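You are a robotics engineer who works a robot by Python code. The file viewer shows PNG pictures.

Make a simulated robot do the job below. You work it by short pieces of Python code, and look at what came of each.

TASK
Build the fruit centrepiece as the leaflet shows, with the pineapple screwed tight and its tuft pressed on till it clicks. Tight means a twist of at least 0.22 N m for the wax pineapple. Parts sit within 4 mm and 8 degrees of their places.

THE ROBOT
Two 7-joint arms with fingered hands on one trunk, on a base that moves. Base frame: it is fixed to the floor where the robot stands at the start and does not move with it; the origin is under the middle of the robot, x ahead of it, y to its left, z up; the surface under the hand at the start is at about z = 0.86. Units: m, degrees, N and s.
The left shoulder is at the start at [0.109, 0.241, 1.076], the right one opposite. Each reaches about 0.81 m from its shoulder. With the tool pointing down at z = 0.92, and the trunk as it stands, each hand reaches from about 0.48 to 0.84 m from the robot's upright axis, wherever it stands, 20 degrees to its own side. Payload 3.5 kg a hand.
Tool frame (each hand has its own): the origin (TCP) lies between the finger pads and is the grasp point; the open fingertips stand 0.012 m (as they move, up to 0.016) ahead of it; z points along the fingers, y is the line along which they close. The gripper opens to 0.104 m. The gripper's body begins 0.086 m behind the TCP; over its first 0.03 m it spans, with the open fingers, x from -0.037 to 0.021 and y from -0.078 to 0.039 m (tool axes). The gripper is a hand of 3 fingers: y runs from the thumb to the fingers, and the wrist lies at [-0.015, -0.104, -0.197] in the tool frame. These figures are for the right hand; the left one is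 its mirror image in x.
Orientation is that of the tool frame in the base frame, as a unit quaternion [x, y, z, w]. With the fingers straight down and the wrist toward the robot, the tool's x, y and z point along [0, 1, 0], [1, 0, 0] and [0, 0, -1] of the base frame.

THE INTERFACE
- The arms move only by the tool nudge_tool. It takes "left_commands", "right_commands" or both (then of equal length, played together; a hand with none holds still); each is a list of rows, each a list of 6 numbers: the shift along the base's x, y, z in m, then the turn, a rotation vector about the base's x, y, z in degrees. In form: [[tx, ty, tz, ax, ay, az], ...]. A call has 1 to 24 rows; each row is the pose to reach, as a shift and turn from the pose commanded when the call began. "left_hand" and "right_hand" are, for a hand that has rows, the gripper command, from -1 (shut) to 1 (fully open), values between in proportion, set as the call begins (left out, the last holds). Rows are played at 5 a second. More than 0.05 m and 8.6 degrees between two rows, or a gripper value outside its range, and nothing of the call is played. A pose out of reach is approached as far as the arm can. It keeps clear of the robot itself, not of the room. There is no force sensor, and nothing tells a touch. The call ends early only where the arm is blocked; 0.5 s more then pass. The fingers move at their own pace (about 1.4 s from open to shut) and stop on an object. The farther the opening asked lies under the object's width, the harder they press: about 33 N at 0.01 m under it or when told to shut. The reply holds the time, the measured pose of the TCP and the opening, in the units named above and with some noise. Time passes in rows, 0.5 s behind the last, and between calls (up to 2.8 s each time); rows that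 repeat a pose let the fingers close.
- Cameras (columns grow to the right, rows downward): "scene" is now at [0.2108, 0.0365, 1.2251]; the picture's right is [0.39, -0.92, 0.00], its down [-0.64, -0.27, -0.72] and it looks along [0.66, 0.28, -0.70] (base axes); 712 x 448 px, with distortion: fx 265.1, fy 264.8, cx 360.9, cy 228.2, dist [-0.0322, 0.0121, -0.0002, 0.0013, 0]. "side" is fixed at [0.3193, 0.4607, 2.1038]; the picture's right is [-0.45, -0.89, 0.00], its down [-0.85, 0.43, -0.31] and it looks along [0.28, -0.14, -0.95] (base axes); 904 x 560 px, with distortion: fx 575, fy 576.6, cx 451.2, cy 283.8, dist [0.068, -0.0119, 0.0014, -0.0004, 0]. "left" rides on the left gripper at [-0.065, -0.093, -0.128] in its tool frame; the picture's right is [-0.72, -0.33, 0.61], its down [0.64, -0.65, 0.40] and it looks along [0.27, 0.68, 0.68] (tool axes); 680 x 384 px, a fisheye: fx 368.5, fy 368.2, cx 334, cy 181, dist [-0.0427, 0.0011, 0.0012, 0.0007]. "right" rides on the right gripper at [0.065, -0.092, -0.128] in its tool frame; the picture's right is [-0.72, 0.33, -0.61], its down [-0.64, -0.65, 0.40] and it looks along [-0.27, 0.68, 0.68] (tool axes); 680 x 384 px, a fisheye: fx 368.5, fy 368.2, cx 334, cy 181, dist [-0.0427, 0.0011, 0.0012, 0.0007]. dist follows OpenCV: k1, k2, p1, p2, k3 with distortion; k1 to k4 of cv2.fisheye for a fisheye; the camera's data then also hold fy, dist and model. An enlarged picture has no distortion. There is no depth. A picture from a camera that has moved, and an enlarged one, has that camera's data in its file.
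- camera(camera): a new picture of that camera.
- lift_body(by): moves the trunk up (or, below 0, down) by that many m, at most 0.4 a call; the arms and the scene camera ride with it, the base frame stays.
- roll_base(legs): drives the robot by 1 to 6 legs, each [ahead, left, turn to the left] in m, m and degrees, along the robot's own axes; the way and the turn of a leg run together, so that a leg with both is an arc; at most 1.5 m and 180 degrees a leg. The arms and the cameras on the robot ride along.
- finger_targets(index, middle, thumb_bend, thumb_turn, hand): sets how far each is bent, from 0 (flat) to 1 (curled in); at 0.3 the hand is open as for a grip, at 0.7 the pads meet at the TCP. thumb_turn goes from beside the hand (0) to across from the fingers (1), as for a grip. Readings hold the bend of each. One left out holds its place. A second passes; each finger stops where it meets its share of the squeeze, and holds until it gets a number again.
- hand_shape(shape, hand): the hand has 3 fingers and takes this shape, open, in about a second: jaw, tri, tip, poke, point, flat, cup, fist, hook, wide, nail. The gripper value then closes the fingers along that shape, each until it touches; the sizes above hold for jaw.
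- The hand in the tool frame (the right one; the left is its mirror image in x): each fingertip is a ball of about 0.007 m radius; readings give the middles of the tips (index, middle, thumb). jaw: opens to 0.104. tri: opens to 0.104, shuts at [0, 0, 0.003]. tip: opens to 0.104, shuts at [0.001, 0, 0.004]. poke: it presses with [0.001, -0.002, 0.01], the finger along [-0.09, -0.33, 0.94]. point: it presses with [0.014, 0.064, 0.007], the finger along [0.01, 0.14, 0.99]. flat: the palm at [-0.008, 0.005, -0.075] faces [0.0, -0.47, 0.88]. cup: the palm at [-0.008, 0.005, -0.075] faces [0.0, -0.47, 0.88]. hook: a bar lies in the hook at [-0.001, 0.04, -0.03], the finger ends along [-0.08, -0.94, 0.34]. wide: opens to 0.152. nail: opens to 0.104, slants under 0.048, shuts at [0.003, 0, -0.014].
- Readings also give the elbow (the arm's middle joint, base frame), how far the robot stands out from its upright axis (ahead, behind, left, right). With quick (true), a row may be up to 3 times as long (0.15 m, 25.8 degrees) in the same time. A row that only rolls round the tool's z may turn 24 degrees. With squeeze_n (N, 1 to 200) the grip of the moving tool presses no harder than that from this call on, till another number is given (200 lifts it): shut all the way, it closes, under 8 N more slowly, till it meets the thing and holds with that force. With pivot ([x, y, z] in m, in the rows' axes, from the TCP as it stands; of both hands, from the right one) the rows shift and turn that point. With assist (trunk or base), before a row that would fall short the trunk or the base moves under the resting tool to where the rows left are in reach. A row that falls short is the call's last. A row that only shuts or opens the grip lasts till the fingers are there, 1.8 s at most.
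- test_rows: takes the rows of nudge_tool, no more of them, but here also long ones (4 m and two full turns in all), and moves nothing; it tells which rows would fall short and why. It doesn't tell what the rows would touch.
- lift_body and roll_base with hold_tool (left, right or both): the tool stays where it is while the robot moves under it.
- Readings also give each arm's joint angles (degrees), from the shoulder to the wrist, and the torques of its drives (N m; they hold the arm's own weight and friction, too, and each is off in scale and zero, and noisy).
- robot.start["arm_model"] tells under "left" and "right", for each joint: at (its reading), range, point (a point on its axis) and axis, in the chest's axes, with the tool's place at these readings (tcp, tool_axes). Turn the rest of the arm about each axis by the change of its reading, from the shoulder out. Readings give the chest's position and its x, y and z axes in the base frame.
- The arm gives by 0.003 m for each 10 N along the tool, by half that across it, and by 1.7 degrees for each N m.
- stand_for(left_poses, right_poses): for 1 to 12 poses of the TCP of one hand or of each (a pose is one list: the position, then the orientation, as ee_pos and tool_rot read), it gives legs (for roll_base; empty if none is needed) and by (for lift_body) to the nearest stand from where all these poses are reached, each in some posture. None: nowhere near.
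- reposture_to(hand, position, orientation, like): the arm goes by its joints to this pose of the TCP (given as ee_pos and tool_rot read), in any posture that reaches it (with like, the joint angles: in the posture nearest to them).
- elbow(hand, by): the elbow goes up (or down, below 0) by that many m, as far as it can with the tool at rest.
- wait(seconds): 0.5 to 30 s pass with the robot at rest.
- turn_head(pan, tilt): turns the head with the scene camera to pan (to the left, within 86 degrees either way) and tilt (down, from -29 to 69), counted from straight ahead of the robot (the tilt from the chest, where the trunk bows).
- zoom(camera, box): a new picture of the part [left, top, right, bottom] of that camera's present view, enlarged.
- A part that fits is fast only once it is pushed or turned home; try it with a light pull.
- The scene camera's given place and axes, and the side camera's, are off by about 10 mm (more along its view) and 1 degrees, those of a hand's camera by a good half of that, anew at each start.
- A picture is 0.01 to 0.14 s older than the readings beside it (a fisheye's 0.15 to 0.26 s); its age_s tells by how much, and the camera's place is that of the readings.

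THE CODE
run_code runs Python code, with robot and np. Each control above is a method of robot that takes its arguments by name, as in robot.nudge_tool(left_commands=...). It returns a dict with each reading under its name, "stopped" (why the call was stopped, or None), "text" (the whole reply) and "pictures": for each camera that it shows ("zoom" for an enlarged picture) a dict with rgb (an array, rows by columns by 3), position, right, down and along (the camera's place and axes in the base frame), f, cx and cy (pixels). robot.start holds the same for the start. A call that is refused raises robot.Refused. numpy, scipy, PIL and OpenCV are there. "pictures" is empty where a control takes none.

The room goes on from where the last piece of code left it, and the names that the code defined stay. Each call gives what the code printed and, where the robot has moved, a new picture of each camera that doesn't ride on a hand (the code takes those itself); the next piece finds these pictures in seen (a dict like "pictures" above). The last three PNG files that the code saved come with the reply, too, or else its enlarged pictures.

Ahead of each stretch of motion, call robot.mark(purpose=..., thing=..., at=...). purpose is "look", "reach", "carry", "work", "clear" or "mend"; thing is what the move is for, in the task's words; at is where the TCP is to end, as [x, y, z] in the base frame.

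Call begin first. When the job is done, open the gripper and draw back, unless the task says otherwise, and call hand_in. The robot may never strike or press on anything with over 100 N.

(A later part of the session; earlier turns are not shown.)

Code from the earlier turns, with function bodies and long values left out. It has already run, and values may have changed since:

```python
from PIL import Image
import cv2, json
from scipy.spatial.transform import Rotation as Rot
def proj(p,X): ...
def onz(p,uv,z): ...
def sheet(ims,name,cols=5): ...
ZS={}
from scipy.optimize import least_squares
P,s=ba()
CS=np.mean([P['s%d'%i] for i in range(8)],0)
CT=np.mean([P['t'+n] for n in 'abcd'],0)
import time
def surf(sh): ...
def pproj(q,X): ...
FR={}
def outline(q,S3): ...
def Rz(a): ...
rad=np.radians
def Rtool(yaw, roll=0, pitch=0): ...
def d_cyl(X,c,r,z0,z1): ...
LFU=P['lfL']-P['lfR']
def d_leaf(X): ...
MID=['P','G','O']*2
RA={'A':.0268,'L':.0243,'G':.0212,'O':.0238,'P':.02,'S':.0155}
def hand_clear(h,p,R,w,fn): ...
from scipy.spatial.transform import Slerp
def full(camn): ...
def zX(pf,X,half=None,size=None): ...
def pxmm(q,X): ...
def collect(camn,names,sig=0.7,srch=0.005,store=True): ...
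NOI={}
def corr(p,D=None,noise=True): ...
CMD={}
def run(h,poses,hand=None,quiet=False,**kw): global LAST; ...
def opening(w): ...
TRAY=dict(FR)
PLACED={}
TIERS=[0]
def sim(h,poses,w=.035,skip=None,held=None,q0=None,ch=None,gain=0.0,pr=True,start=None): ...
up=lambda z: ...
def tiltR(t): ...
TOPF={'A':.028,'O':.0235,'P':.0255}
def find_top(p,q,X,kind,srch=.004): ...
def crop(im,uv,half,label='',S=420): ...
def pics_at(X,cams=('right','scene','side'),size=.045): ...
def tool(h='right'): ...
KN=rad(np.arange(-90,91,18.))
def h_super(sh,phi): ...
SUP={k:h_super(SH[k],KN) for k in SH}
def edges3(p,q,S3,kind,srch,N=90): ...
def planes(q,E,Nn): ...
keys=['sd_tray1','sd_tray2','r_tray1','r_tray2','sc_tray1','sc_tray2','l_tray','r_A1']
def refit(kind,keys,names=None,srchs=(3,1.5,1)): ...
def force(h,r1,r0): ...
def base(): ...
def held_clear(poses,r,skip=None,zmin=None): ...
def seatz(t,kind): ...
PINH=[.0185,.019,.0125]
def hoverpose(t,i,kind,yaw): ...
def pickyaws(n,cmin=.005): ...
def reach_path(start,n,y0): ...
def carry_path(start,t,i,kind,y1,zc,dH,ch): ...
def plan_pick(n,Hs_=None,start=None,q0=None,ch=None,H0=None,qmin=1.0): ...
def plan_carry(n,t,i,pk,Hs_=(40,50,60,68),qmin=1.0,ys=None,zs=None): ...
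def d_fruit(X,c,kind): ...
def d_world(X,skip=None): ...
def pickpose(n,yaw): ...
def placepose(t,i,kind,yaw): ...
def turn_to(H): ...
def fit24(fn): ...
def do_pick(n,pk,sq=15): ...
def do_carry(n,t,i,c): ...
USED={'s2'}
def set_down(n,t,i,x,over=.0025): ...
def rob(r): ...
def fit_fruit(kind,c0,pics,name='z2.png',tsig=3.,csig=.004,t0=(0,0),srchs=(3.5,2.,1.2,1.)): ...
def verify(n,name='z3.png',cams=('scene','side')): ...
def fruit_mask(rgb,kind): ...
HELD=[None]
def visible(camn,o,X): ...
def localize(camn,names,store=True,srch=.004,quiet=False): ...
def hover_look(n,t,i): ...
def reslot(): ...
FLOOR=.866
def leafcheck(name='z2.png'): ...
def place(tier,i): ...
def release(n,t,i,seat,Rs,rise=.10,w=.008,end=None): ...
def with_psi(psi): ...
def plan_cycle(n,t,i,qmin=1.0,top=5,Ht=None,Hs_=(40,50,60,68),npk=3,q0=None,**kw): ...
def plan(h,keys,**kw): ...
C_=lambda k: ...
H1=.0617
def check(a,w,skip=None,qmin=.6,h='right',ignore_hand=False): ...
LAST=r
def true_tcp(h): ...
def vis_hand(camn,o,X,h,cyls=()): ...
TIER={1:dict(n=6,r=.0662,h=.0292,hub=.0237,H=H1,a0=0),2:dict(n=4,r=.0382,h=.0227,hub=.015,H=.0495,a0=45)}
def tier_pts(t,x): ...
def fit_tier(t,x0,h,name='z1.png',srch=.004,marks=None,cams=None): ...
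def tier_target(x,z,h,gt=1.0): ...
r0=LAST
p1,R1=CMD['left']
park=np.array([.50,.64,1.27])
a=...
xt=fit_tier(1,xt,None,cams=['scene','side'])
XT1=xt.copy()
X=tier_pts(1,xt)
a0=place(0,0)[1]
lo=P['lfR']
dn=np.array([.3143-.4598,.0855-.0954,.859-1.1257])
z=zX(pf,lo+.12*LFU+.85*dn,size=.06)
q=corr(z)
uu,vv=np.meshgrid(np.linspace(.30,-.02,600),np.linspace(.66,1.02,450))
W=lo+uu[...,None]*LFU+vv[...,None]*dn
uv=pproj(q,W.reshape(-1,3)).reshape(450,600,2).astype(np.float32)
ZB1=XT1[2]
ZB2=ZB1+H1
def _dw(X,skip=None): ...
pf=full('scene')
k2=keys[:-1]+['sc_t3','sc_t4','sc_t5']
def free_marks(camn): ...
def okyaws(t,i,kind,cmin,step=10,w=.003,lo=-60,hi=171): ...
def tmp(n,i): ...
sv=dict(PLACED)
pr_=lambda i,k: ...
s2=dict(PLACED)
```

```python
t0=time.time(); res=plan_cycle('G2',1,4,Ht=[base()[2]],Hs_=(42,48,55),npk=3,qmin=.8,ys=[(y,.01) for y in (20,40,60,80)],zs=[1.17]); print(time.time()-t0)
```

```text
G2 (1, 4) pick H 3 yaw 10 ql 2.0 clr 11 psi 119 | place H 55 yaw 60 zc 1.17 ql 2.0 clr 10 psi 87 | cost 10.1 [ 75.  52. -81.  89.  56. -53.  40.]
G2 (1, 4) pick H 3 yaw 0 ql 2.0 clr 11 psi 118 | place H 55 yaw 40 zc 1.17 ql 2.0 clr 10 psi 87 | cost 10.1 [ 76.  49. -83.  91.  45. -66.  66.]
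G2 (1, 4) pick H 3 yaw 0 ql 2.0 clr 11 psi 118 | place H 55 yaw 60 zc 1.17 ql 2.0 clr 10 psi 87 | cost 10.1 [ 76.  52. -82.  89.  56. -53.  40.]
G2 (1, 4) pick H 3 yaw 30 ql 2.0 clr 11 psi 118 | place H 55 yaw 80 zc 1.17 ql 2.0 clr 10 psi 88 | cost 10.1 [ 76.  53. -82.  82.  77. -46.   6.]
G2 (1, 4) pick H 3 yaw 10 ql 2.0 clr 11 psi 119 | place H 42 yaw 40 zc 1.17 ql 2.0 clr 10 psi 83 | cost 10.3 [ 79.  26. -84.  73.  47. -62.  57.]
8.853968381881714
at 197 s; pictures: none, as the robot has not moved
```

```python
c=[r for r in res if r['H']==42 and r['y']==40][0]
do_pick('G2',c['pk']); do_carry('G2',1,4,c); x=hover_look('G2',1,4)
```

```text
n 12 hand 0.011 leaf 0.178 arm 0.244 margin 37(j4) err 0.000 dq 6 psi 91..119 end 119 L 0.441 [ 61.  84. -97.  93.  71. -14.  15.]
t 200.2 right [ 0.5269 -0.275   0.8887] err mm [-0.  -2.2  0.2] deg [ 0.09 -0.07  0.3 ] yaw 10.3 grip 0.0622 q [56.6, 84.1, -92.3, 92.9, 73.2, -14.2, 13.0] sw 114.0 tq [7.08, 7.06, 4.61, -0.34, -0.15, 0.74, 0.13] 
grip 0.0376 [[0.0065, 0.0254, 0.0035], [-0.0113, 0.0242, 0.0042], [-0.0002, -0.0283, 0.0024]]
n 16 hand 0.022 leaf 0.146 arm 0.200 margin 33(j4) err 0.000 dq 8 psi 77..117 end 77 L 0.496 [ 92.  26. -74.  75.  57. -79.  48.]
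t 206.1 right [0.736  0.0758 1.1702] err mm [ 0.1 -1.3  0.2] deg [-0.16 -0.33 -0.09] yaw 1.2 grip 0.0351 q [93.9, 26.6, -76.9, 74.7, 58.3, -78.2, 49.4] sw 79.0 tq [16.74, 0.3, 5.34, 0.12, -0.46, 0.69, 0.06] 
turned to [0.0908, 0.199, 41.5] t 208.4  
n 7 hand 0.036 leaf 0.092 arm 0.081 margin 38(j6) err 0.000 dq 3 psi 80..82 end 82 L 0.497 [ 81.  27. -82.  74.  49. -66.  55.]
t 210.2 right [0.6688 0.5045 1.0371] err mm [-1.4  0.6 -1.1] deg [-0.15 -0.06  0.31] yaw 40.3 grip 0.0347 q [81.3, 26.8, -81.8, 74.8, 49.1, -66.2, 55.0] sw 83.0 tq [16.89, -0.44, 5.23, 0.35, -0.54, 0.64, 0.12] 
right no pins
scene shift [-0.4  0.1 -0.2] [-0.01 -0.03 -0.02] pins {'u0': 0.1, 'u1': 0.1, 'u2': 0.1, 'u3': 0.1, 'u5': 0.0, 'tb': 0.1, 'tc': 0.0, 'td': 0.2}
centre [0.6671 0.504  1.0388] in tool [ 0.7 -1.6 -1.7] tilt [-2.   0.5] [52, 41, 40] [0, 0, 0] sd [0.4 0.3 0.7] mm [1.7 1.9] deg
hole - pin (mm) [-2.6  2.5 11.8]
at 210 s; pictures: scene, side, z1.png
```

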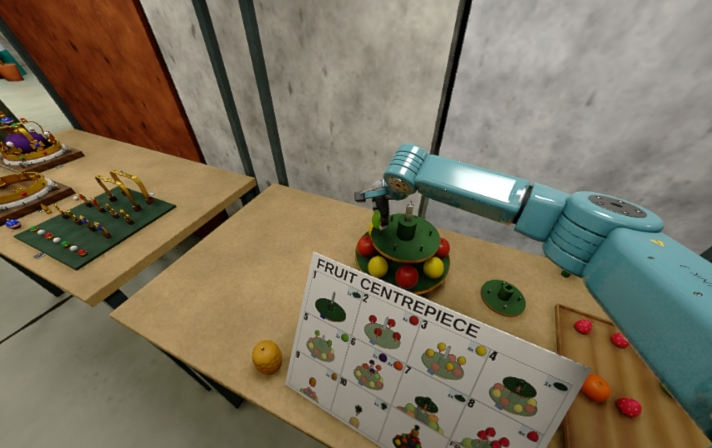

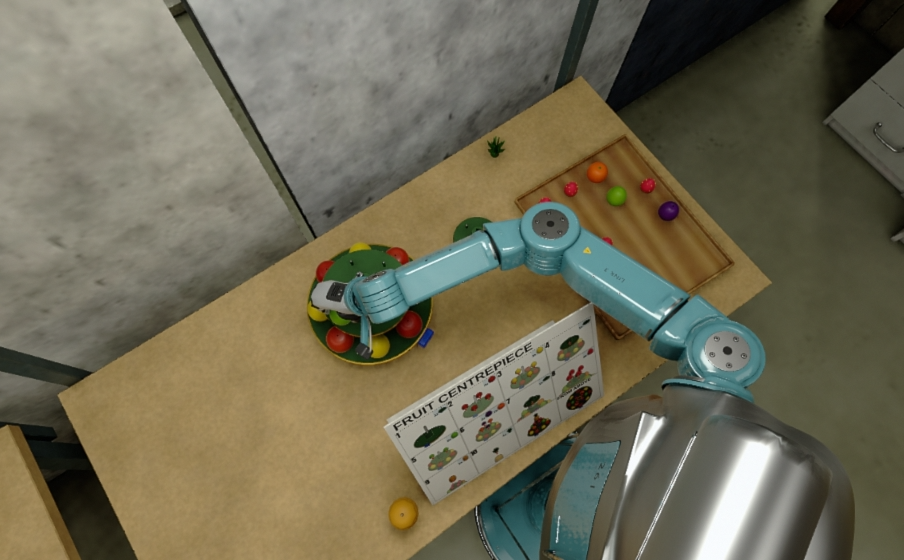

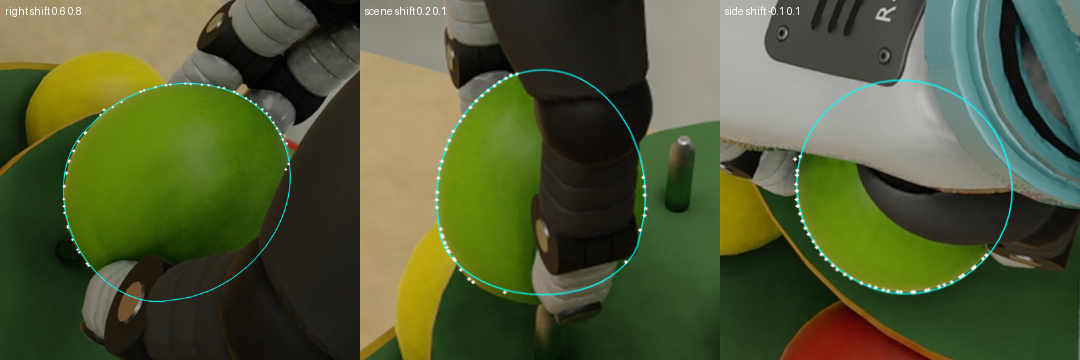

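```python
SUP['G']=np.array([23.6,24.6,25.2,25.1,24.0,22.2,21.3,21.9,23.3,24.3,24.6])/1000
x=hover_look('G2',1,4)
pt,Rt=tool(); z=zX(full('right'),x[:3],size=.04); Image.fromarray((255*(z['rgb']/255.)**.6).astype(np.uint8)).save('z2.png')
```

```text
right no pins
scene shift [-0.4  0.1 -0.2] [-0.01 -0.03 -0.02] pins {'u0': 0.1, 'u1': 0.1, 'u2': 0.1, 'u3': 0.1, 'u5': 0.0, 'tb': 0.1, 'tc': 0.0, 'td': 0.2}
centre [0.6672 0.5041 1.0388] in tool [ 0.7 -1.5 -1.7] tilt [-3.1  2.2] [55, 40, 40] [0, 0, 0] sd [0.4 0.3 0.7] mm [1.7 2. ] deg
hole - pin (mm) [-3.2  2.1 11.8]
at 210 s; pictures: z1.png, z2.png
```

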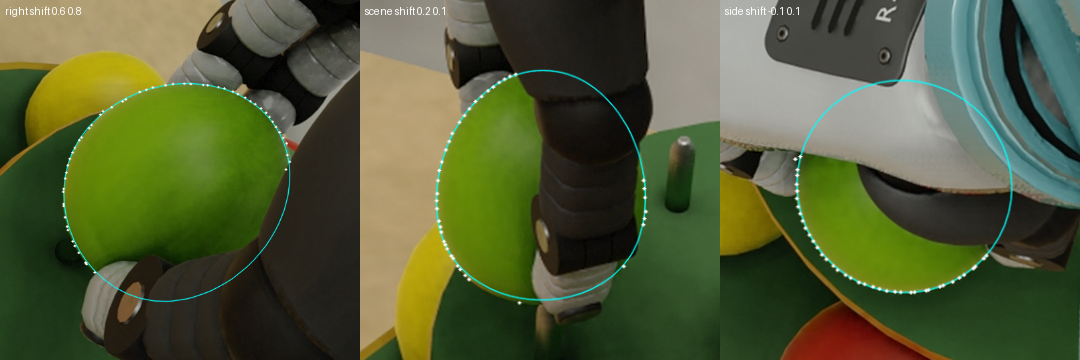

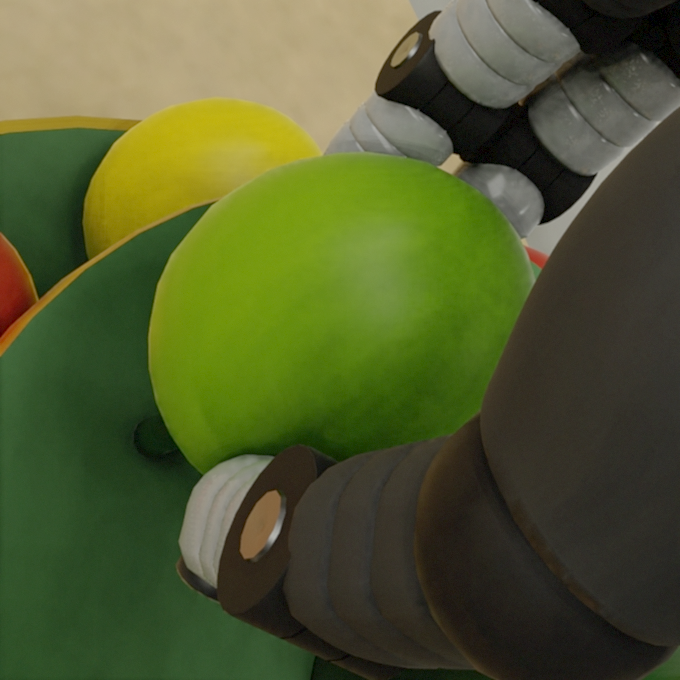

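```python
x[3:]*=.7
seat,Rs=set_down('G2',1,4,x)
release('G2',1,4,seat,Rs,rise=.125,w=.010); verify('G2')
res=plan_cycle('G1',1,1,Ht=[base()[2]],Hs_=(),npk=4,qmin=.8,ys=[(y,.01) for y in (0,20,40,60)],zs=[1.10])
```

```text
t 212.1 right [0.6721 0.5023 1.0063] err mm [-0.6  1.5  2.3] deg [-0.  -0.   0.2] yaw 40.2 grip 0.0347 q [77.3, 27.7, -82.4, 75.1, 44.4, -61.8, 57.5] sw 83.0 tq [14.85, 0.1, 4.22, 0.19, -0.26, 0.37, 0.02] 
centre [0.67   0.5007 1.008 ] in tool [ 0.1 -2.6 -1.8] tilt [-1.5  1.4] [55, 37, 40] [0, 0, 0] sd [0.6 0.3 1.2] mm [1.7 2.3] deg
F [-0.2 -1.7 -2.8] off place (mm) [ 0.5 -0.   0.9]
t 214.9 right [0.6715 0.5009 1.133 ] err mm [-0.8  0.4  1.5] deg [-0.11  0.04  0.2 ] yaw 40.2 grip 0.0543 q [89.6, 28.7, -78.0, 78.6, 54.6, -74.1, 52.5] sw 80.0 tq [17.54, -0.09, 5.53, 0.24, -0.42, 0.59, 0.1] 
scene shift [-0.3  0.2  0.1] [-0.02 -0.03 -0.06] pins {'u0': 0.1, 'u1': 0.2, 'u2': 0.1, 'u3': 0.2, 'u5': 0.1, 'tb': 0.0, 'tc': 0.1, 'td': 0.1}
G2 off (mm) [ 1.3 -0.3  0. ] tilt [-0.9  3.2] [69, 76] [0, 0] sd [0.4 0.2 0.7] mm [1.4 1.5] deg
G1 (1, 1) pick H 42 yaw -70 ql 1.4 clr 11 psi 130 | place H 42 yaw 20 zc 1.10 ql 1.6 clr 10 psi 83 | cost 9.2 [ 75.  41. -79.  82.  42. -70.  69.]
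G1 (1, 1) pick H 42 yaw -60 ql 1.3 clr 11 psi 132 | place H 42 yaw 20 zc 1.10 ql 1.8 clr 10 psi 82 | cost 9.2 [ 75.  41. -79.  82.  42. -70.  68.]
G1 (1, 1) pick H 42 yaw -60 ql 1.3 clr 11 psi 132 | place H 42 yaw 40 zc 1.10 ql 1.7 clr 10 psi 83 | cost 9.2 [ 74.  45. -77.  82.  51. -58.  45.]
G1 (1, 1) pick H 42 yaw -50 ql 1.3 clr 11 psi 133 | place H 42 yaw 0 zc 1.10 ql 1.3 clr 10 psi 82 | cost 9.2 [ 76.  35. -80.  77.  39. -83.  86.]
G1 (1, 1) pick H 42 yaw -50 ql 1.3 clr 11 psi 133 | place H 42 yaw 20 zc 1.10 ql 1.8 clr 10 psi 82 | cost 9.2 [ 75.  41. -78.  82.  42. -71.  68.]
at 215 s; pictures: scene, side, z2.png, z3.png
```

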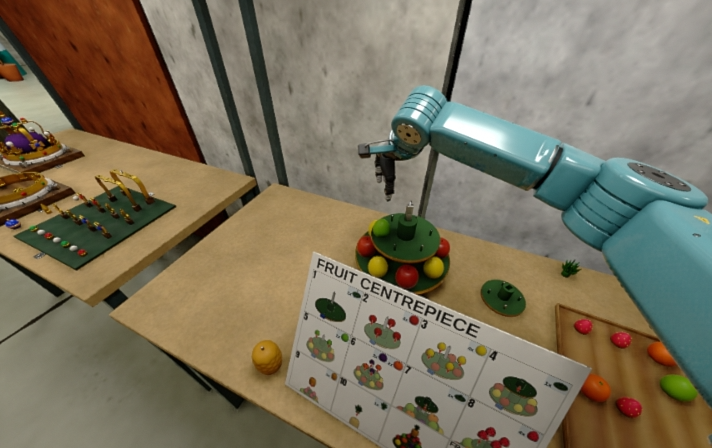

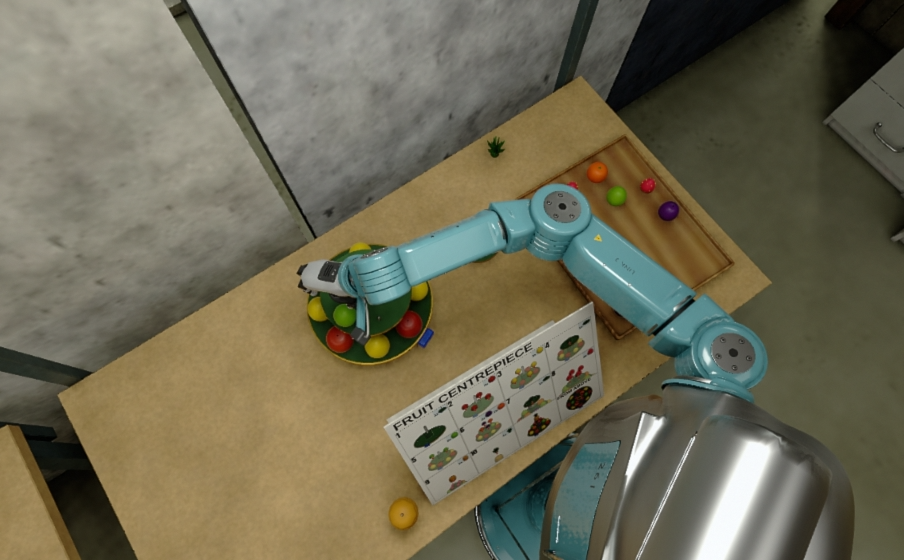

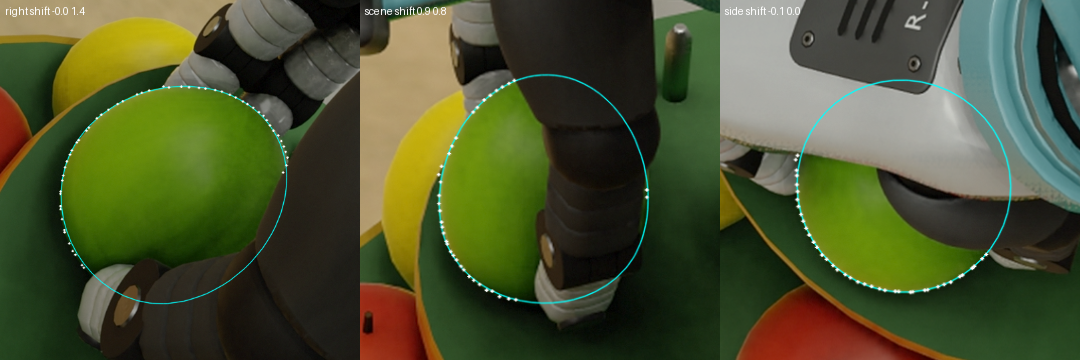

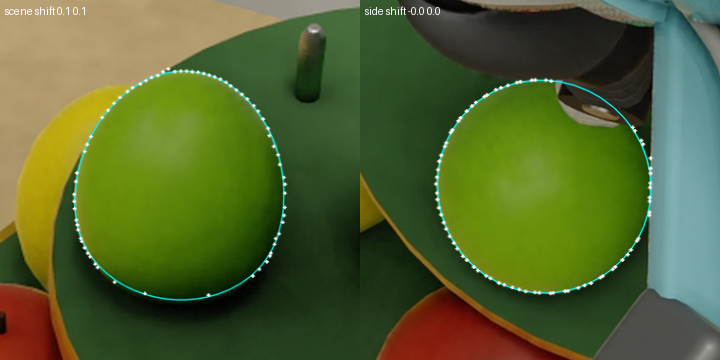

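```python
def reach_path(start,n,y0):
    p,R=pickpose(n,y0); keys=[(p+up(.11),R),(p,R)]; bl=[.065]
    d=p[:2]-start[0][:2]; L=np.linalg.norm(d); s=(CS[:2]-start[0][:2])@d/L+.10
    if np.linalg.norm(start[0][:2]-CS[:2])<.2 and s>.05:
        u=s/L; Ru=Slerp([0,1],Rot.from_matrix([start[1],R]))(u).as_matrix(); keys=[(np.r_[start[0][:2]+u*d,start[0][2]+.005],Ru)]+keys; bl=[.08,.065]
    return plan('right',keys,start=start,blend=bl,slow_end=.006)
res=plan_cycle('G1',1,1,Ht=[base()[2]],Hs_=(),npk=9,qmin=.8,ys=[(y,.01) for y in (20,40)],zs=[1.10],top=8)
c=sorted([r for r in res if min(r['ql'],r['pk']['ql'])>1.15 and r['pk']['c']>.008],key=lambda r:abs(r['pk']['y']-20)+abs(r['y']-30))[0]; print(c['pk']['y'],c['y'])
a=reach_path(CMD['right'],'G1',c['pk']['y']); sim('right',a[:-5],.031)
do_pick('G1',c['pk']); do_carry('G1',1,1,c); x=hover_look('G1',1,1)
```

```text
G1 (1, 1) pick H 42 yaw -70 ql 1.4 clr 11 psi 130 | place H 42 yaw 20 zc 1.10 ql 1.7 clr 10 psi 84 | cost 9.2 [ 76.  41. -81.  82.  43. -70.  69.]
G1 (1, 1) pick H 42 yaw -60 ql 1.3 clr 11 psi 131 | place H 42 yaw 20 zc 1.10 ql 1.8 clr 10 psi 83 | cost 9.2 [ 76.  41. -81.  82.  43. -70.  69.]
G1 (1, 1) pick H 42 yaw -60 ql 1.3 clr 11 psi 131 | place H 42 yaw 40 zc 1.10 ql 1.7 clr 10 psi 84 | cost 9.2 [ 75.  46. -79.  82.  52. -57.  46.]
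G1 (1, 1) pick H 42 yaw -50 ql 1.2 clr 11 psi 133 | place H 42 yaw 20 zc 1.10 ql 1.8 clr 10 psi 83 | cost 9.2 [ 76.  41. -80.  82.  43. -70.  69.]
G1 (1, 1) pick H 42 yaw -50 ql 1.2 clr 11 psi 133 | place H 42 yaw 40 zc 1.10 ql 1.7 clr 10 psi 83 | cost 9.2 [ 75.  46. -79.  82.  52. -58.  46.]
G1 (1, 1) pick H 42 yaw -20 ql 1.2 clr 5 psi 131 | place H 42 yaw 20 zc 1.10 ql 1.7 clr 10 psi 80 | cost 9.2 [ 73.  41. -76.  82.  41. -71.  67.]
G1 (1, 1) pick H 42 yaw -20 ql 1.2 clr 5 psi 131 | place H 42 yaw 40 zc 1.10 ql 1.7 clr 10 psi 80 | cost 9.2 [ 72.  45. -74.  82.  50. -59.  44.]
G1 (1, 1) pick H 42 yaw -40 ql 1.2 clr 11 psi 134 | place H 42 yaw 20 zc 1.10 ql 1.7 clr 10 psi 83 | cost 9.2 [ 75.  41. -79.  82.  42. -70.  69.]
-30 20
n 18 hand 0.029 leaf 0.120 arm 0.107 margin 14(j4) err 0.000 dq 8 psi 80..121 end 121 L 0.381 [  71.  117. -104.  110.   41.  -47.   95.]
n 23 hand 0.010 leaf 0.120 arm 0.107 margin 14(j4) err 0.000 dq 8 psi 80..133 end 133 L 0.421 [  75.  105. -123.   99.   26.  -39.  114.]
t 220.1 right [ 0.694  -0.1764  0.8893] err mm [-0.4  0.1  0.8] deg [ 0.11 -0.2   0.  ] yaw -30.0 grip 0.0624 q [79.4, 105.9, -126.5, 98.8, 25.3, -39.1, 113.3] sw 128.0 tq [1.29, 3.63, 3.58, -1.18, -0.36, 0.05, 0.06] 
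grip 0.0356 [[0.0066, 0.0248, 0.0036], [-0.0111, 0.024, 0.0045], [0.0009, -0.0291, 0.0033]]
n 23 hand 0.016 leaf 0.141 arm 0.092 margin 20(j4) err 0.000 dq 8 psi 82..130 end 84 L 0.471 [ 80.  42. -81.  83.  46. -72.  68.]
t 226.6 right [0.7403 0.3904 1.0388] err mm [0.9 0.4 0.6] deg [ 0.09 -0.07  0.2 ] yaw 20.2 grip 0.0352 q [77.9, 42.2, -77.7, 84.1, 44.7, -73.7, 66.9] sw 82.0 tq [15.37, 0.68, 5.6, 0.27, -0.67, 0.61, 0.15] 
right shift [ 0.6  0.4 -0.6] [ 0.01 -0.01 -0.03] pins {'u0': 0.2, 'u2': 0.0, 'u3': 0.1, 'u5': 0.1}
scene shift [-0.3 -0.1 -0.2] [-0.01 -0.04 -0.02] pins {'u0': 0.3, 'u2': 0.2, 'u3': 0.1, 'u5': 0.0, 'tb': 0.0, 'tc': 0.1, 'td': 0.2}
centre [0.7389 0.3889 1.0388] in tool [-1.  -1.8 -0. ] tilt [-1.5  2.8] [53, 56, 38] [0, 0, 0] sd [0.5 0.2 0.6] mm [1.3 2. ] deg
hole - pin (mm) [ 0.   1.  11.8]
at 227 s; pictures: scene, side, z1.png
```

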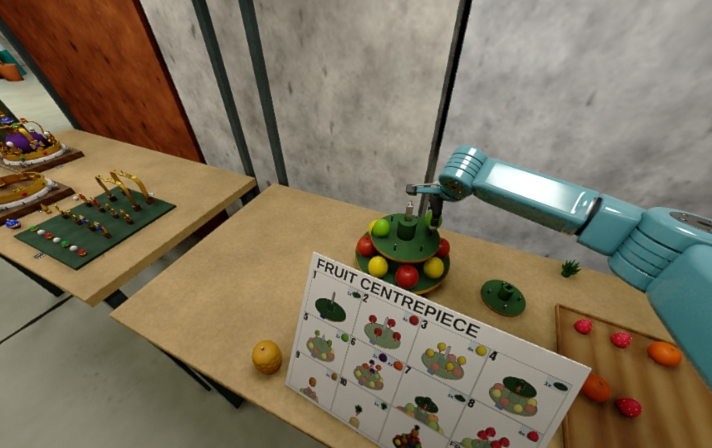

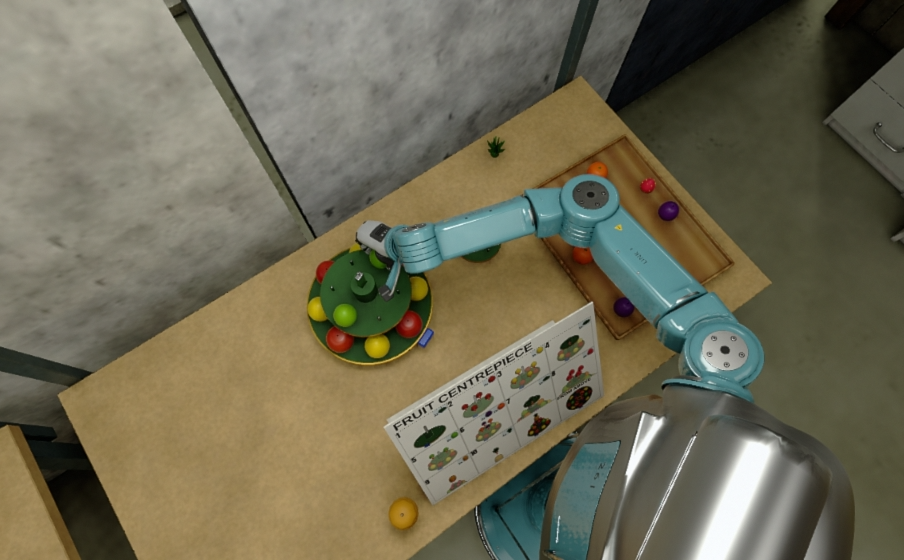

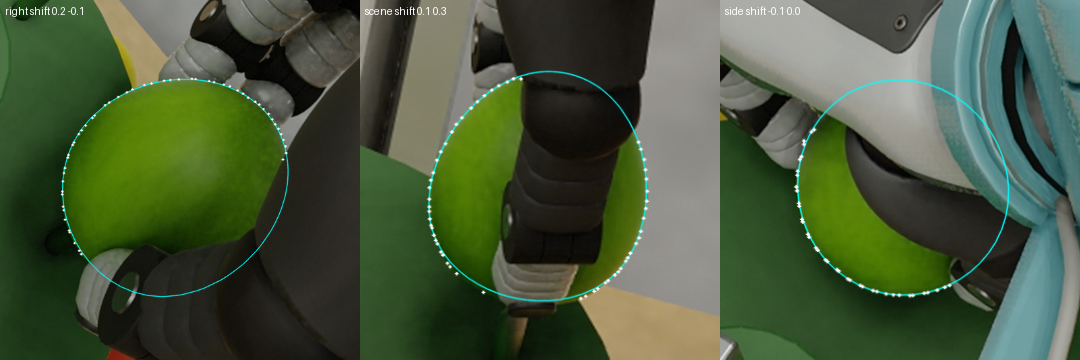

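```python
x[3:]*=.25
seat,Rs=set_down('G1',1,1,x)
release('G1',1,1,seat,Rs,rise=.09,w=.010); verify('G1')
t0=time.time()
res=plan_cycle('P2',1,3,Ht=[15,5,-3],Hs_=(50,58),npk=3,qmin=.8,ys=[(y,.01) for y in (-25,25,105)],zs=[1.17])
res2=plan_cycle('P2',1,0,Ht=[15,5],Hs_=(42,50),npk=3,qmin=.8,ys=[(y,.01) for y in (-45,120)],zs=[1.10,1.17]); print(time.time()-t0)
```

```text
t 228.5 right [0.7388 0.3888 1.0075] err mm [0.5 0.4 3.5] deg [ 0.26 -0.15  0.36] yaw 20.4 grip 0.0354 q [75.7, 42.3, -80.3, 83.8, 42.1, -69.9, 69.9] sw 84.0 tq [12.95, 1.38, 4.04, 0.63, -0.22, 0.36, 0.1] 
centre [0.7367 0.3875 1.0082] in tool [-0.5 -2.4 -0.7] tilt [-1.2  1.4] [45, 42, 40] [0, 0, 0] sd [0.6 0.3 1.2] mm [1.5 2.3] deg
F [-2.5 -3.5 -3.2] off place (mm) [-1.1  0.2  1.1]
t 231.2 right [0.7379 0.3886 1.0964] err mm [ 0.5  0.5 -0.1] deg [0.14 0.08 0.2 ] yaw 20.2 grip 0.0537 q [84.5, 43.5, -77.1, 87.2, 49.2, -79.4, 65.4] sw 80.0 tq [16.05, -0.06, 5.74, 0.47, -0.49, 0.5, 0.07] 
scene shift [-0.2  0.1 -0.1] [-0.02 -0.04 -0.04] pins {'u0': 0.5, 'u2': 0.3, 'u3': 0.5, 'u5': 0.3, 'tb': 0.1, 'tc': 0.0, 'td': 0.1}
G1 off (mm) [-0.4  0.2 -0.1] tilt [-1.   1.6] [66, 40] [0, 0] sd [0.4 0.2 0.7] mm [1.3 2. ] deg
P2 (1, 3) pick H 5 yaw 60 ql 1.4 clr 6 psi 109 | place H 58 yaw 105 zc 1.17 ql 1.3 clr 10 psi 82 | cost 14.4 [ 76.  47. -73.  49. 108. -61. -55.]
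P2 (1, 3) pick H -3 yaw 50 ql 1.6 clr 9 psi 100 | place H 50 yaw 25 zc 1.17 ql 1.6 clr 10 psi 85 | cost 14.9 [ 80.  35. -83.  68.  46. -66.  67.]
P2 (1, 3) pick H -3 yaw 40 ql 1.3 clr 7 psi 99 | place H 50 yaw 25 zc 1.17 ql 1.3 clr 10 psi 85 | cost 14.4 [ 79.  35. -83.  68.  46. -67.  66.]
P2 (1, 3) pick H 5 yaw 50 ql 1.1 clr 9 psi 109 | place H 58 yaw 105 zc 1.17 ql 1.0 clr 10 psi 82 | cost 14.2 [ 76.  47. -73.  49. 108. -61. -55.]
P2 (1, 3) pick H -3 yaw 50 ql 1.6 clr 9 psi 100 | place H 58 yaw 105 zc 1.17 ql 1.4 clr 10 psi 83 | cost 14.7 [ 76.  48. -74.  49. 109. -60. -56.]
P2 (1, 0) pick H 5 yaw 60 ql 1.4 clr 6 psi 109 | place H 42 yaw 120 zc 1.10 ql 1.3 clr 10 psi 82 | cost 13.1 [ 76.  42. -77.  64. 111. -67. -65.]
P2 (1, 0) pick H 5 yaw 60 ql 1.4 clr 6 psi 109 | place H 50 yaw 120 zc 1.10 ql 1.3 clr 10 psi 87 | cost 13.1 [ 74.  58. -77.  76. 113. -63. -62.]
P2 (1, 0) pick H 5 yaw 50 ql 1.1 clr 9 psi 109 | place H 42 yaw 120 zc 1.10 ql 1.0 clr 10 psi 83 | cost 12.9 [ 77.  42. -78.  64. 112. -67. -66.]
P2 (1, 0) pick H 5 yaw 50 ql 1.1 clr 9 psi 109 | place H 50 yaw 120 zc 1.10 ql 1.0 clr 10 psi 88 | cost 12.9 [ 74.  58. -78.  76. 114. -62. -62.]
7.484913110733032
at 231 s; pictures: scene, side, z2.png, z3.png
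```

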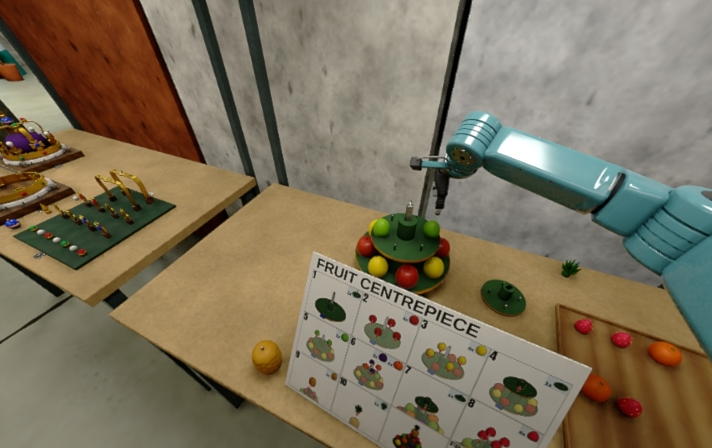

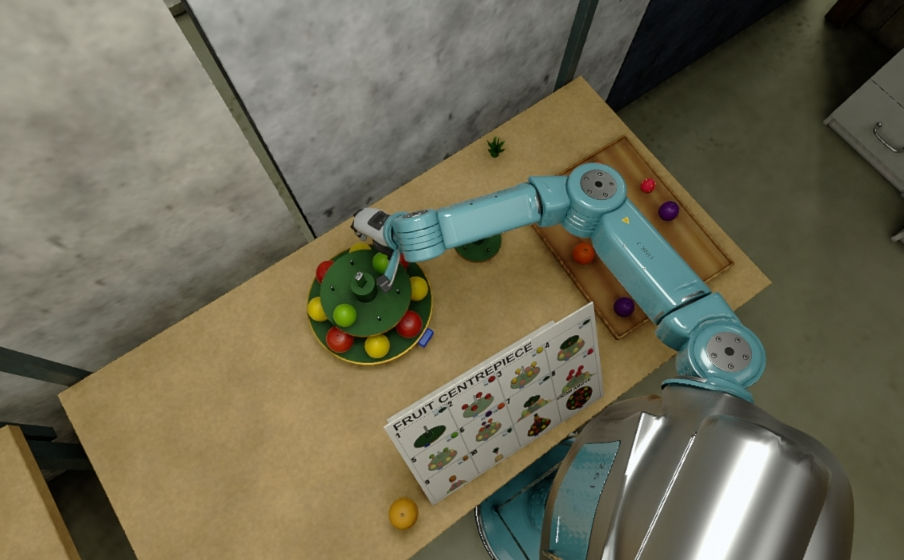

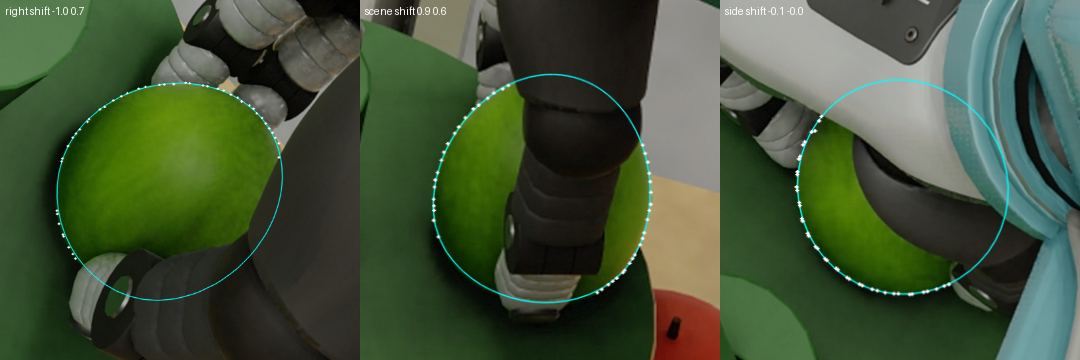

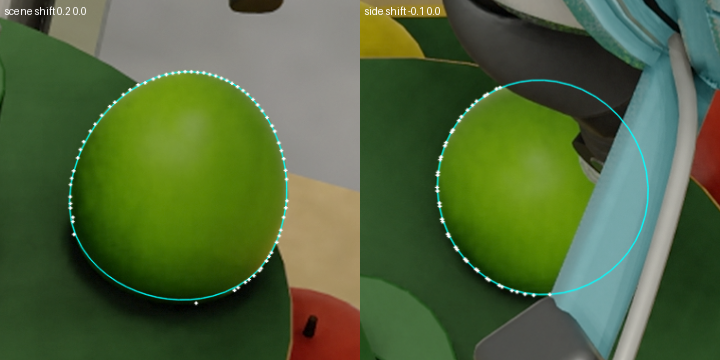

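```python
def refresh_tier(t):
    global XT1,XT2
    pre='uv'[t-1]; n=TIER[t]['n']; names=[pre+str(k) for k in range(n) if pre+str(k) not in USED]; o=corr(full('side'))['position']
    names=[m for m in names if visible('side',o,P[m])]; g,im=collect('side',names,srch=.003)
    if not g: return
    c=np.mean([P[pre+str(k)] for k in range(n)],0); A=np.array([P[x[1]] for x in g])-c; B=np.array([onz(corr(ZS[x[0]]),x[2],P[x[1]][2]) for x in g])-c
    f=lambda y:np.r_[rob(((A@Rz(y[2]).T)[:,:2]+y[:2]-B[:,:2]).ravel()/.0002),y[:2]/.0004,y[2]/rad(1.5)]
    s=least_squares(f,np.zeros(3),x_scale=[.001,.001,.01]); y=s.x
    for k in range(n): P[pre+str(k)]=c+Rz(y[2])@(P[pre+str(k)]-c)+[y[0],y[1],0]
    reslot(); print('tier moved',(y[:2]*1000).round(2),'turn %.2f'%np.degrees(y[2]),[x[1] for x in g])
_hl=hover_look
def hover_look(n,t,i):
    HELD[0]=RA[n[0]]+.003
    if t>0: refresh_tier(t)
    return _hl(n,t,i)
refresh_tier(1)
c=[r for r in res if r['pk']['H']==-3 and r['pk']['y']==50 and r['H']==58 and r['y']==105][0]
do_pick('P2',c['pk']); do_carry('P2',1,3,c); x=hover_look('P2',1,3)
```

```text
tier moved [0.3  0.05] turn -0.34 ['u2', 'u3', 'u5']
turned to [0.09, 0.197, -2.8] t 233.8  
n 16 hand 0.009 leaf 0.091 arm 0.175 margin 20(j4) err 0.000 dq 11 psi 81..101 end 101 L 0.359 [ 58.  68. -92. 115.  59. -28.   3.]
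t 237.4 right [ 0.4555 -0.0476  0.8896] err mm [0.8 0.2 0.1] deg [ 0.18 -0.19  0.01] yaw 50.0 grip 0.0621 q [58.1, 67.4, -92.1, 115.2, 58.4, -28.2, 3.6] sw 100.0 tq [8.81, 3.76, 4.72, 1.91, -0.13, 0.74, 0.13] 
grip 0.0369 [[0.0066, 0.024, 0.0036], [-0.0118, 0.0242, 0.004], [0.0001, -0.0294, 0.0034]]
n 14 hand 0.021 leaf 0.094 arm 0.176 margin 18(j4) err 0.000 dq 11 psi 75..100 end 75 L 0.550 [ 95.  48. -74.  50. 106. -77. -46.]
t 242.1 right [ 0.6719 -0.2155  1.1701] err mm [ 0.  -0.1  0.1] deg [0.19 0.17 0.  ] yaw 44.2 grip 0.0349 q [93.4, 47.6, -71.2, 49.3, 104.3, -78.1, -46.3] sw 72.0 tq [15.91, 0.47, 4.28, 0.95, 0.32, 0.68, 0.15] 
turned to [0.0947, 0.1979, 59.0] t 245.3  
n 7 hand 0.016 leaf 0.226 arm 0.091 margin 39(j6) err 0.000 dq 4 psi 74..80 end 80 L 0.545 [ 78.  50. -71.  53. 106. -64. -52.]
t 247.1 right [0.7328 0.5044 1.0402] err mm [-1.   0.7  1. ] deg [0.1  0.13 0.17] yaw 105.2 grip 0.0348 q [76.4, 49.5, -68.4, 52.6, 104.5, -64.8, -51.9] sw 77.0 tq [14.89, 2.01, 4.44, 0.65, 0.39, 0.53, 0.08] 
tier moved [0.03 0.05] turn -0.01 ['u0', 'u2', 'u5']
right shift [ 0.9  0.7 -0.5] [-0.02  0.01 -0.  ] pins {'u0': 0.1, 'u5': 0.2}
scene shift [-0.9 -0.1  0.1] [-0.   -0.06  0.01] pins {'u0': 0.1, 'u5': 0.2, 'tb': 0.0, 'tc': 0.3, 'td': 0.1}
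centre [0.7357 0.5026 1.037 ] in tool [-2.4 -2.5  3.2] tilt [-0.2  1.7] [26, 40, 21] [1, 1, 1] sd [0.3 0.2 0.4] mm [0.5 0.6] deg
hole - pin (mm) [-1.3  0.8 13.8]
at 247 s; pictures: scene, side, z1.png
```

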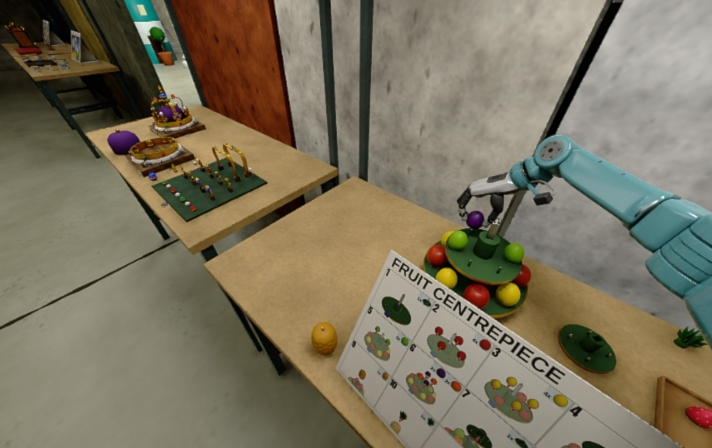

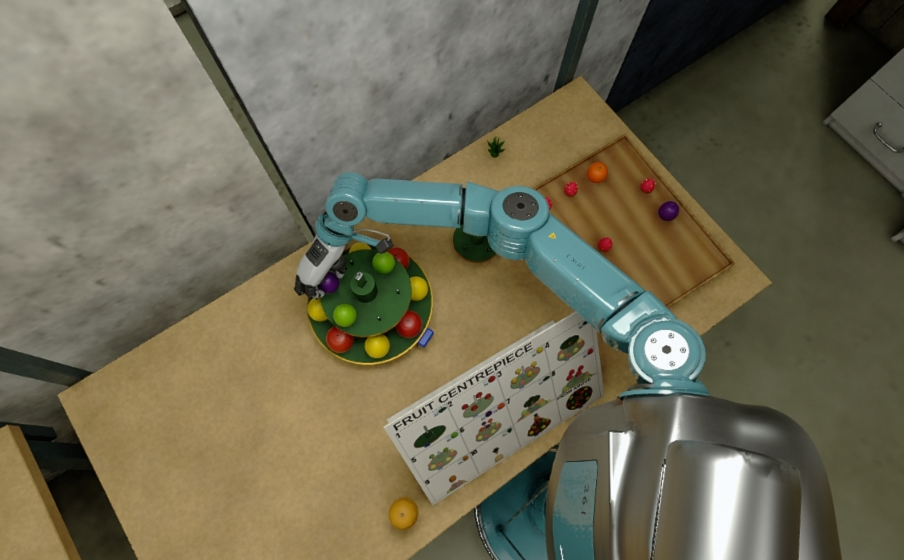

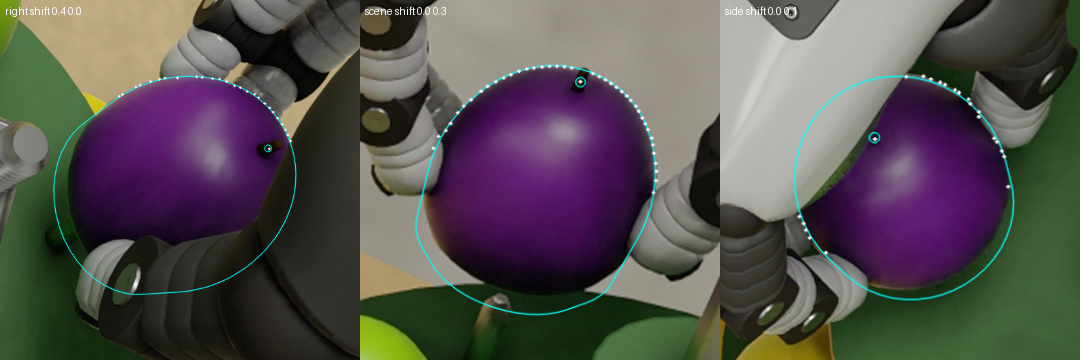

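```python
def fit_shape(kind,c0,pics,sh0,top0,name='z1.png',srchs=(3,2,1.2,.8),tsig=2.,inside=True):
    x=np.r_[c0,0,0,sh0,top0 or 0,np.zeros(2*len(pics))]; qs=[corr(p) for p in pics]; sg=[.0002 if p['cam']=='side' else .0003 if (p['cam'],p['stop']) in NOI else .001 for p in pics]
    cen=lambda x,i:x[:3]+x[10+2*i]*qs[i]['right']+x[11+2*i]*qs[i]['down']; phs=rad(np.linspace(-90,90,61))
    for it,sm in enumerate(srchs):
        data=[];tops=[]; sc_=[.001,.0005,.0003,.0003][it]
        for i,(p,q) in enumerate(zip(pics,qs)):
            km=pxmm(q,x[:3]); E,Nn=edges3(p,q,surf(x[5:9])@tiltR(x[3:5]).T+cen(x,i),kind,max(3,int(sm*km))); data.append((E,km)+planes(q,E,Nn))
            tops.append(find_top(p,q,cen(x,i)+tiltR(x[3:5])@up(x[9]),kind) if top0 else None)
        def f(x):
            ax=tiltR(x[3:5])[:,2]; r=[]; hs=h_super(x[5:9],phs)
            for i,(q,(E,km,n,d),tp) in enumerate(zip(qs,data,tops)):
                c=cen(x,i); r+=[x[10+2*i:12+2*i]/sg[i],.5*rob((d-n@c-np.interp(np.arcsin(n@ax),phs,hs))/sc_)]
                if tp is not None: r+=[1.3*rob((pproj(q,(c+ax*x[9])[None])[0]-tp)/km/1000/sc_)]
            return np.r_[np.concatenate(r),x[3:5]/rad(tsig),(x[:3]-c0)/.004,(x[5:9]-sh0)/[.002,.002,.3,.1],(x[9]-(top0 or 0))/.003]
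        x=least_squares(f,x,x_scale=[.001]*3+[.03]*2+[.001,.001,.3,.1,.001]+[.001]*2*len(pics)).x
    ims=[]
    for i,(p,q,(E,km,n,d)) in enumerate(zip(pics,qs,data)):
        im=(255*(p['rgb']/255.)**.6).astype(np.uint8)
        cv2.polylines(im,[np.round(outline(q,surf(x[5:9])@tiltR(x[3:5]).T+cen(x,i))*16).astype(np.int32)],False,(0,255,255),1,cv2.LINE_AA,4)
        for e in E: cv2.circle(im,tuple(np.round(e*16).astype(int)),20,(255,255,255),-1,cv2.LINE_AA,4)
        ims.append(crop(im,proj(q,x[:3]),km*(RA[kind]*1000+12),p['cam'],420))
    sheet(ims,name,len(ims)); print('centre',x[:3],'tilt',np.degrees(x[3:5]).round(1),'shape',x[5:9],'top',x[9],[len(d[0]) for d in data]); return x
_fm=fruit_mask
def fruit_mask(rgb,kind):
    if kind=='P':
        r,g,b=[rgb[...,i].astype(int) for i in range(3)]; return (b>g+3)&(r>g+3)|((r+g+b<70)&(g<b+8))
    return _fm(rgb,kind)
pcs=pics_at(x[:3],size=.04)
xs=fit_shape('P',x[:3]+up(.002),pcs,np.array([.0205,.0225,2.15,0]),.024)
```

```text
centre [0.7363 0.5027 1.0381] tilt [-0.4  1.7] shape [ 0.0217  0.0239  2.2791 -0.1216] top 0.02483244175758925 [50, 79, 53]
at 247 s; pictures: z1.png
```

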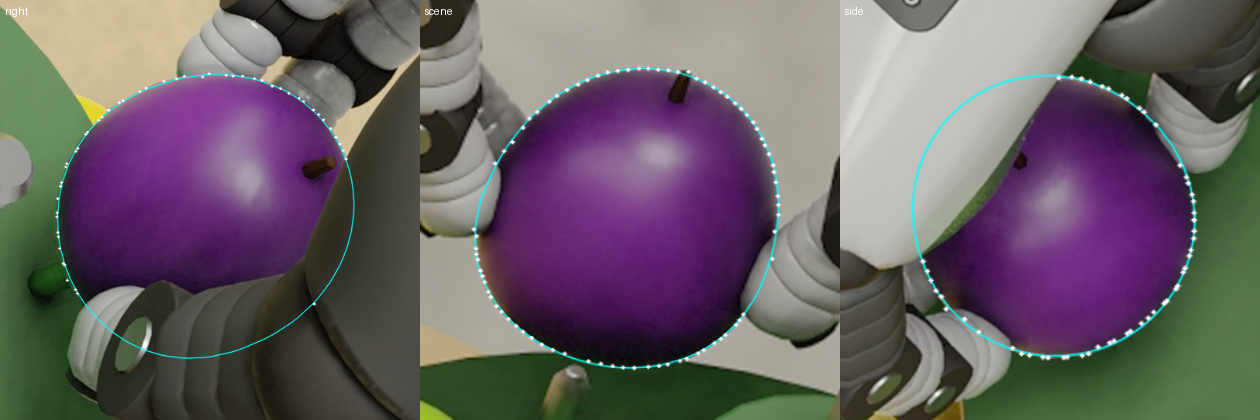

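```python
zc=FR['P2'][2]+TOPF['P']-xs[9]; SUP['P']=h_super(xs[5:9],KN); TOPF['P']=xs[9]
for n in('P1','P2'): FR[n][2]=zc
x=xs[:5].copy(); x[3:]*=.8
seat,Rs=set_down('P2',1,3,x)
release('P2',1,3,seat,Rs,rise=.125,w=.009); verify('P2')
res=plan_cycle('P1',1,0,Ht=[42,34,20],Hs_=(42,),npk=4,qmin=.8,ys=[(y,.01) for y in (-45,120)],zs=[1.10],top=8)
```

```text
t 249.0 right [0.7339 0.5025 1.0057] err mm [-0.1 -0.3  2.5] deg [ 0.04 -0.17  0.17] yaw 105.2 grip 0.0351 q [73.3, 48.9, -70.1, 51.6, 105.8, -60.2, -54.8] sw 80.0 tq [11.98, 2.05, 2.93, 0.17, 0.01, 0.39, 0.01] 
centre [0.7371 0.5018 1.0051] in tool [-2.9 -1.6  0.7] tilt [-0.7  0.8] [16, 61, 50] [1, 1, 0] sd [0.5 0.2 1. ] mm [0.6 0.9] deg
F [ 0.2 -0.4 -5.4] off place (mm) [ 0.7 -0.1  0.5]
t 251.8 right [0.7346 0.4995 1.1302] err mm [ 0.3 -2.  -0.5] deg [-0.2  -0.09  0.29] yaw 105.3 grip 0.0509 q [88.4, 52.0, -71.7, 56.5, 104.2, -72.4, -45.4] sw 75.0 tq [15.09, 0.24, 4.86, 0.28, 0.3, 0.56, 0.08] 
scene shift [-0.2  0.1  0.5] [ 0.01 -0.06  0.03] pins {'u0': 0.2, 'u5': 0.1, 'tb': 0.1, 'tc': 0.2, 'td': 0.2}
P2 off (mm) [ 1.2 -0.5  0.4] tilt [ 0.2 -0.1] [75, 89] [1, 1] sd [0.4 0.2 0.6] mm [0.4 0.6] deg
P1 (1, 0) pick H 34 yaw 30 ql 1.0 clr 12 psi 117 | place H 34 yaw 120 zc 1.10 ql 1.1 clr 10 psi 68 | cost 11.2 [ 75.  23. -66.  47. 101. -76. -71.]
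P1 (1, 0) pick H 42 yaw 50 ql 1.1 clr 10 psi 113 | place H 42 yaw 120 zc 1.10 ql 1.0 clr 10 psi 73 | cost 11.4 [ 71.  40. -65.  64. 103. -72. -64.]
P1 (1, 0) pick H 34 yaw 40 ql 0.8 clr 12 psi 120 | place H 34 yaw 120 zc 1.10 ql 1.1 clr 10 psi 67 | cost 11.2 [ 75.  23. -65.  47. 100. -76. -71.]
P1 (1, 0) pick H 34 yaw 20 ql 1.1 clr 12 psi 117 | place H 34 yaw 120 zc 1.10 ql 1.1 clr 10 psi 70 | cost 11.8 [ 76.  24. -68.  47. 103. -75. -71.]
P1 (1, 0) pick H 20 yaw 10 ql 2.0 clr 12 psi 131 | place H 42 yaw 120 zc 1.10 ql 1.6 clr 10 psi 79 | cost 13.6 [ 75.  41. -73.  64. 108. -69. -65.]
P1 (1, 0) pick H 20 yaw 20 ql 1.5 clr 12 psi 129 | place H 42 yaw 120 zc 1.10 ql 1.6 clr 10 psi 78 | cost 13.4 [ 74.  41. -72.  64. 107. -70. -64.]
P1 (1, 0) pick H 20 yaw 0 ql 1.9 clr 12 psi 129 | place H 42 yaw 120 zc 1.10 ql 1.6 clr 10 psi 78 | cost 13.8 [ 74.  41. -71.  64. 107. -70. -64.]
at 252 s; pictures: scene, side, z2.png, z3.png
```

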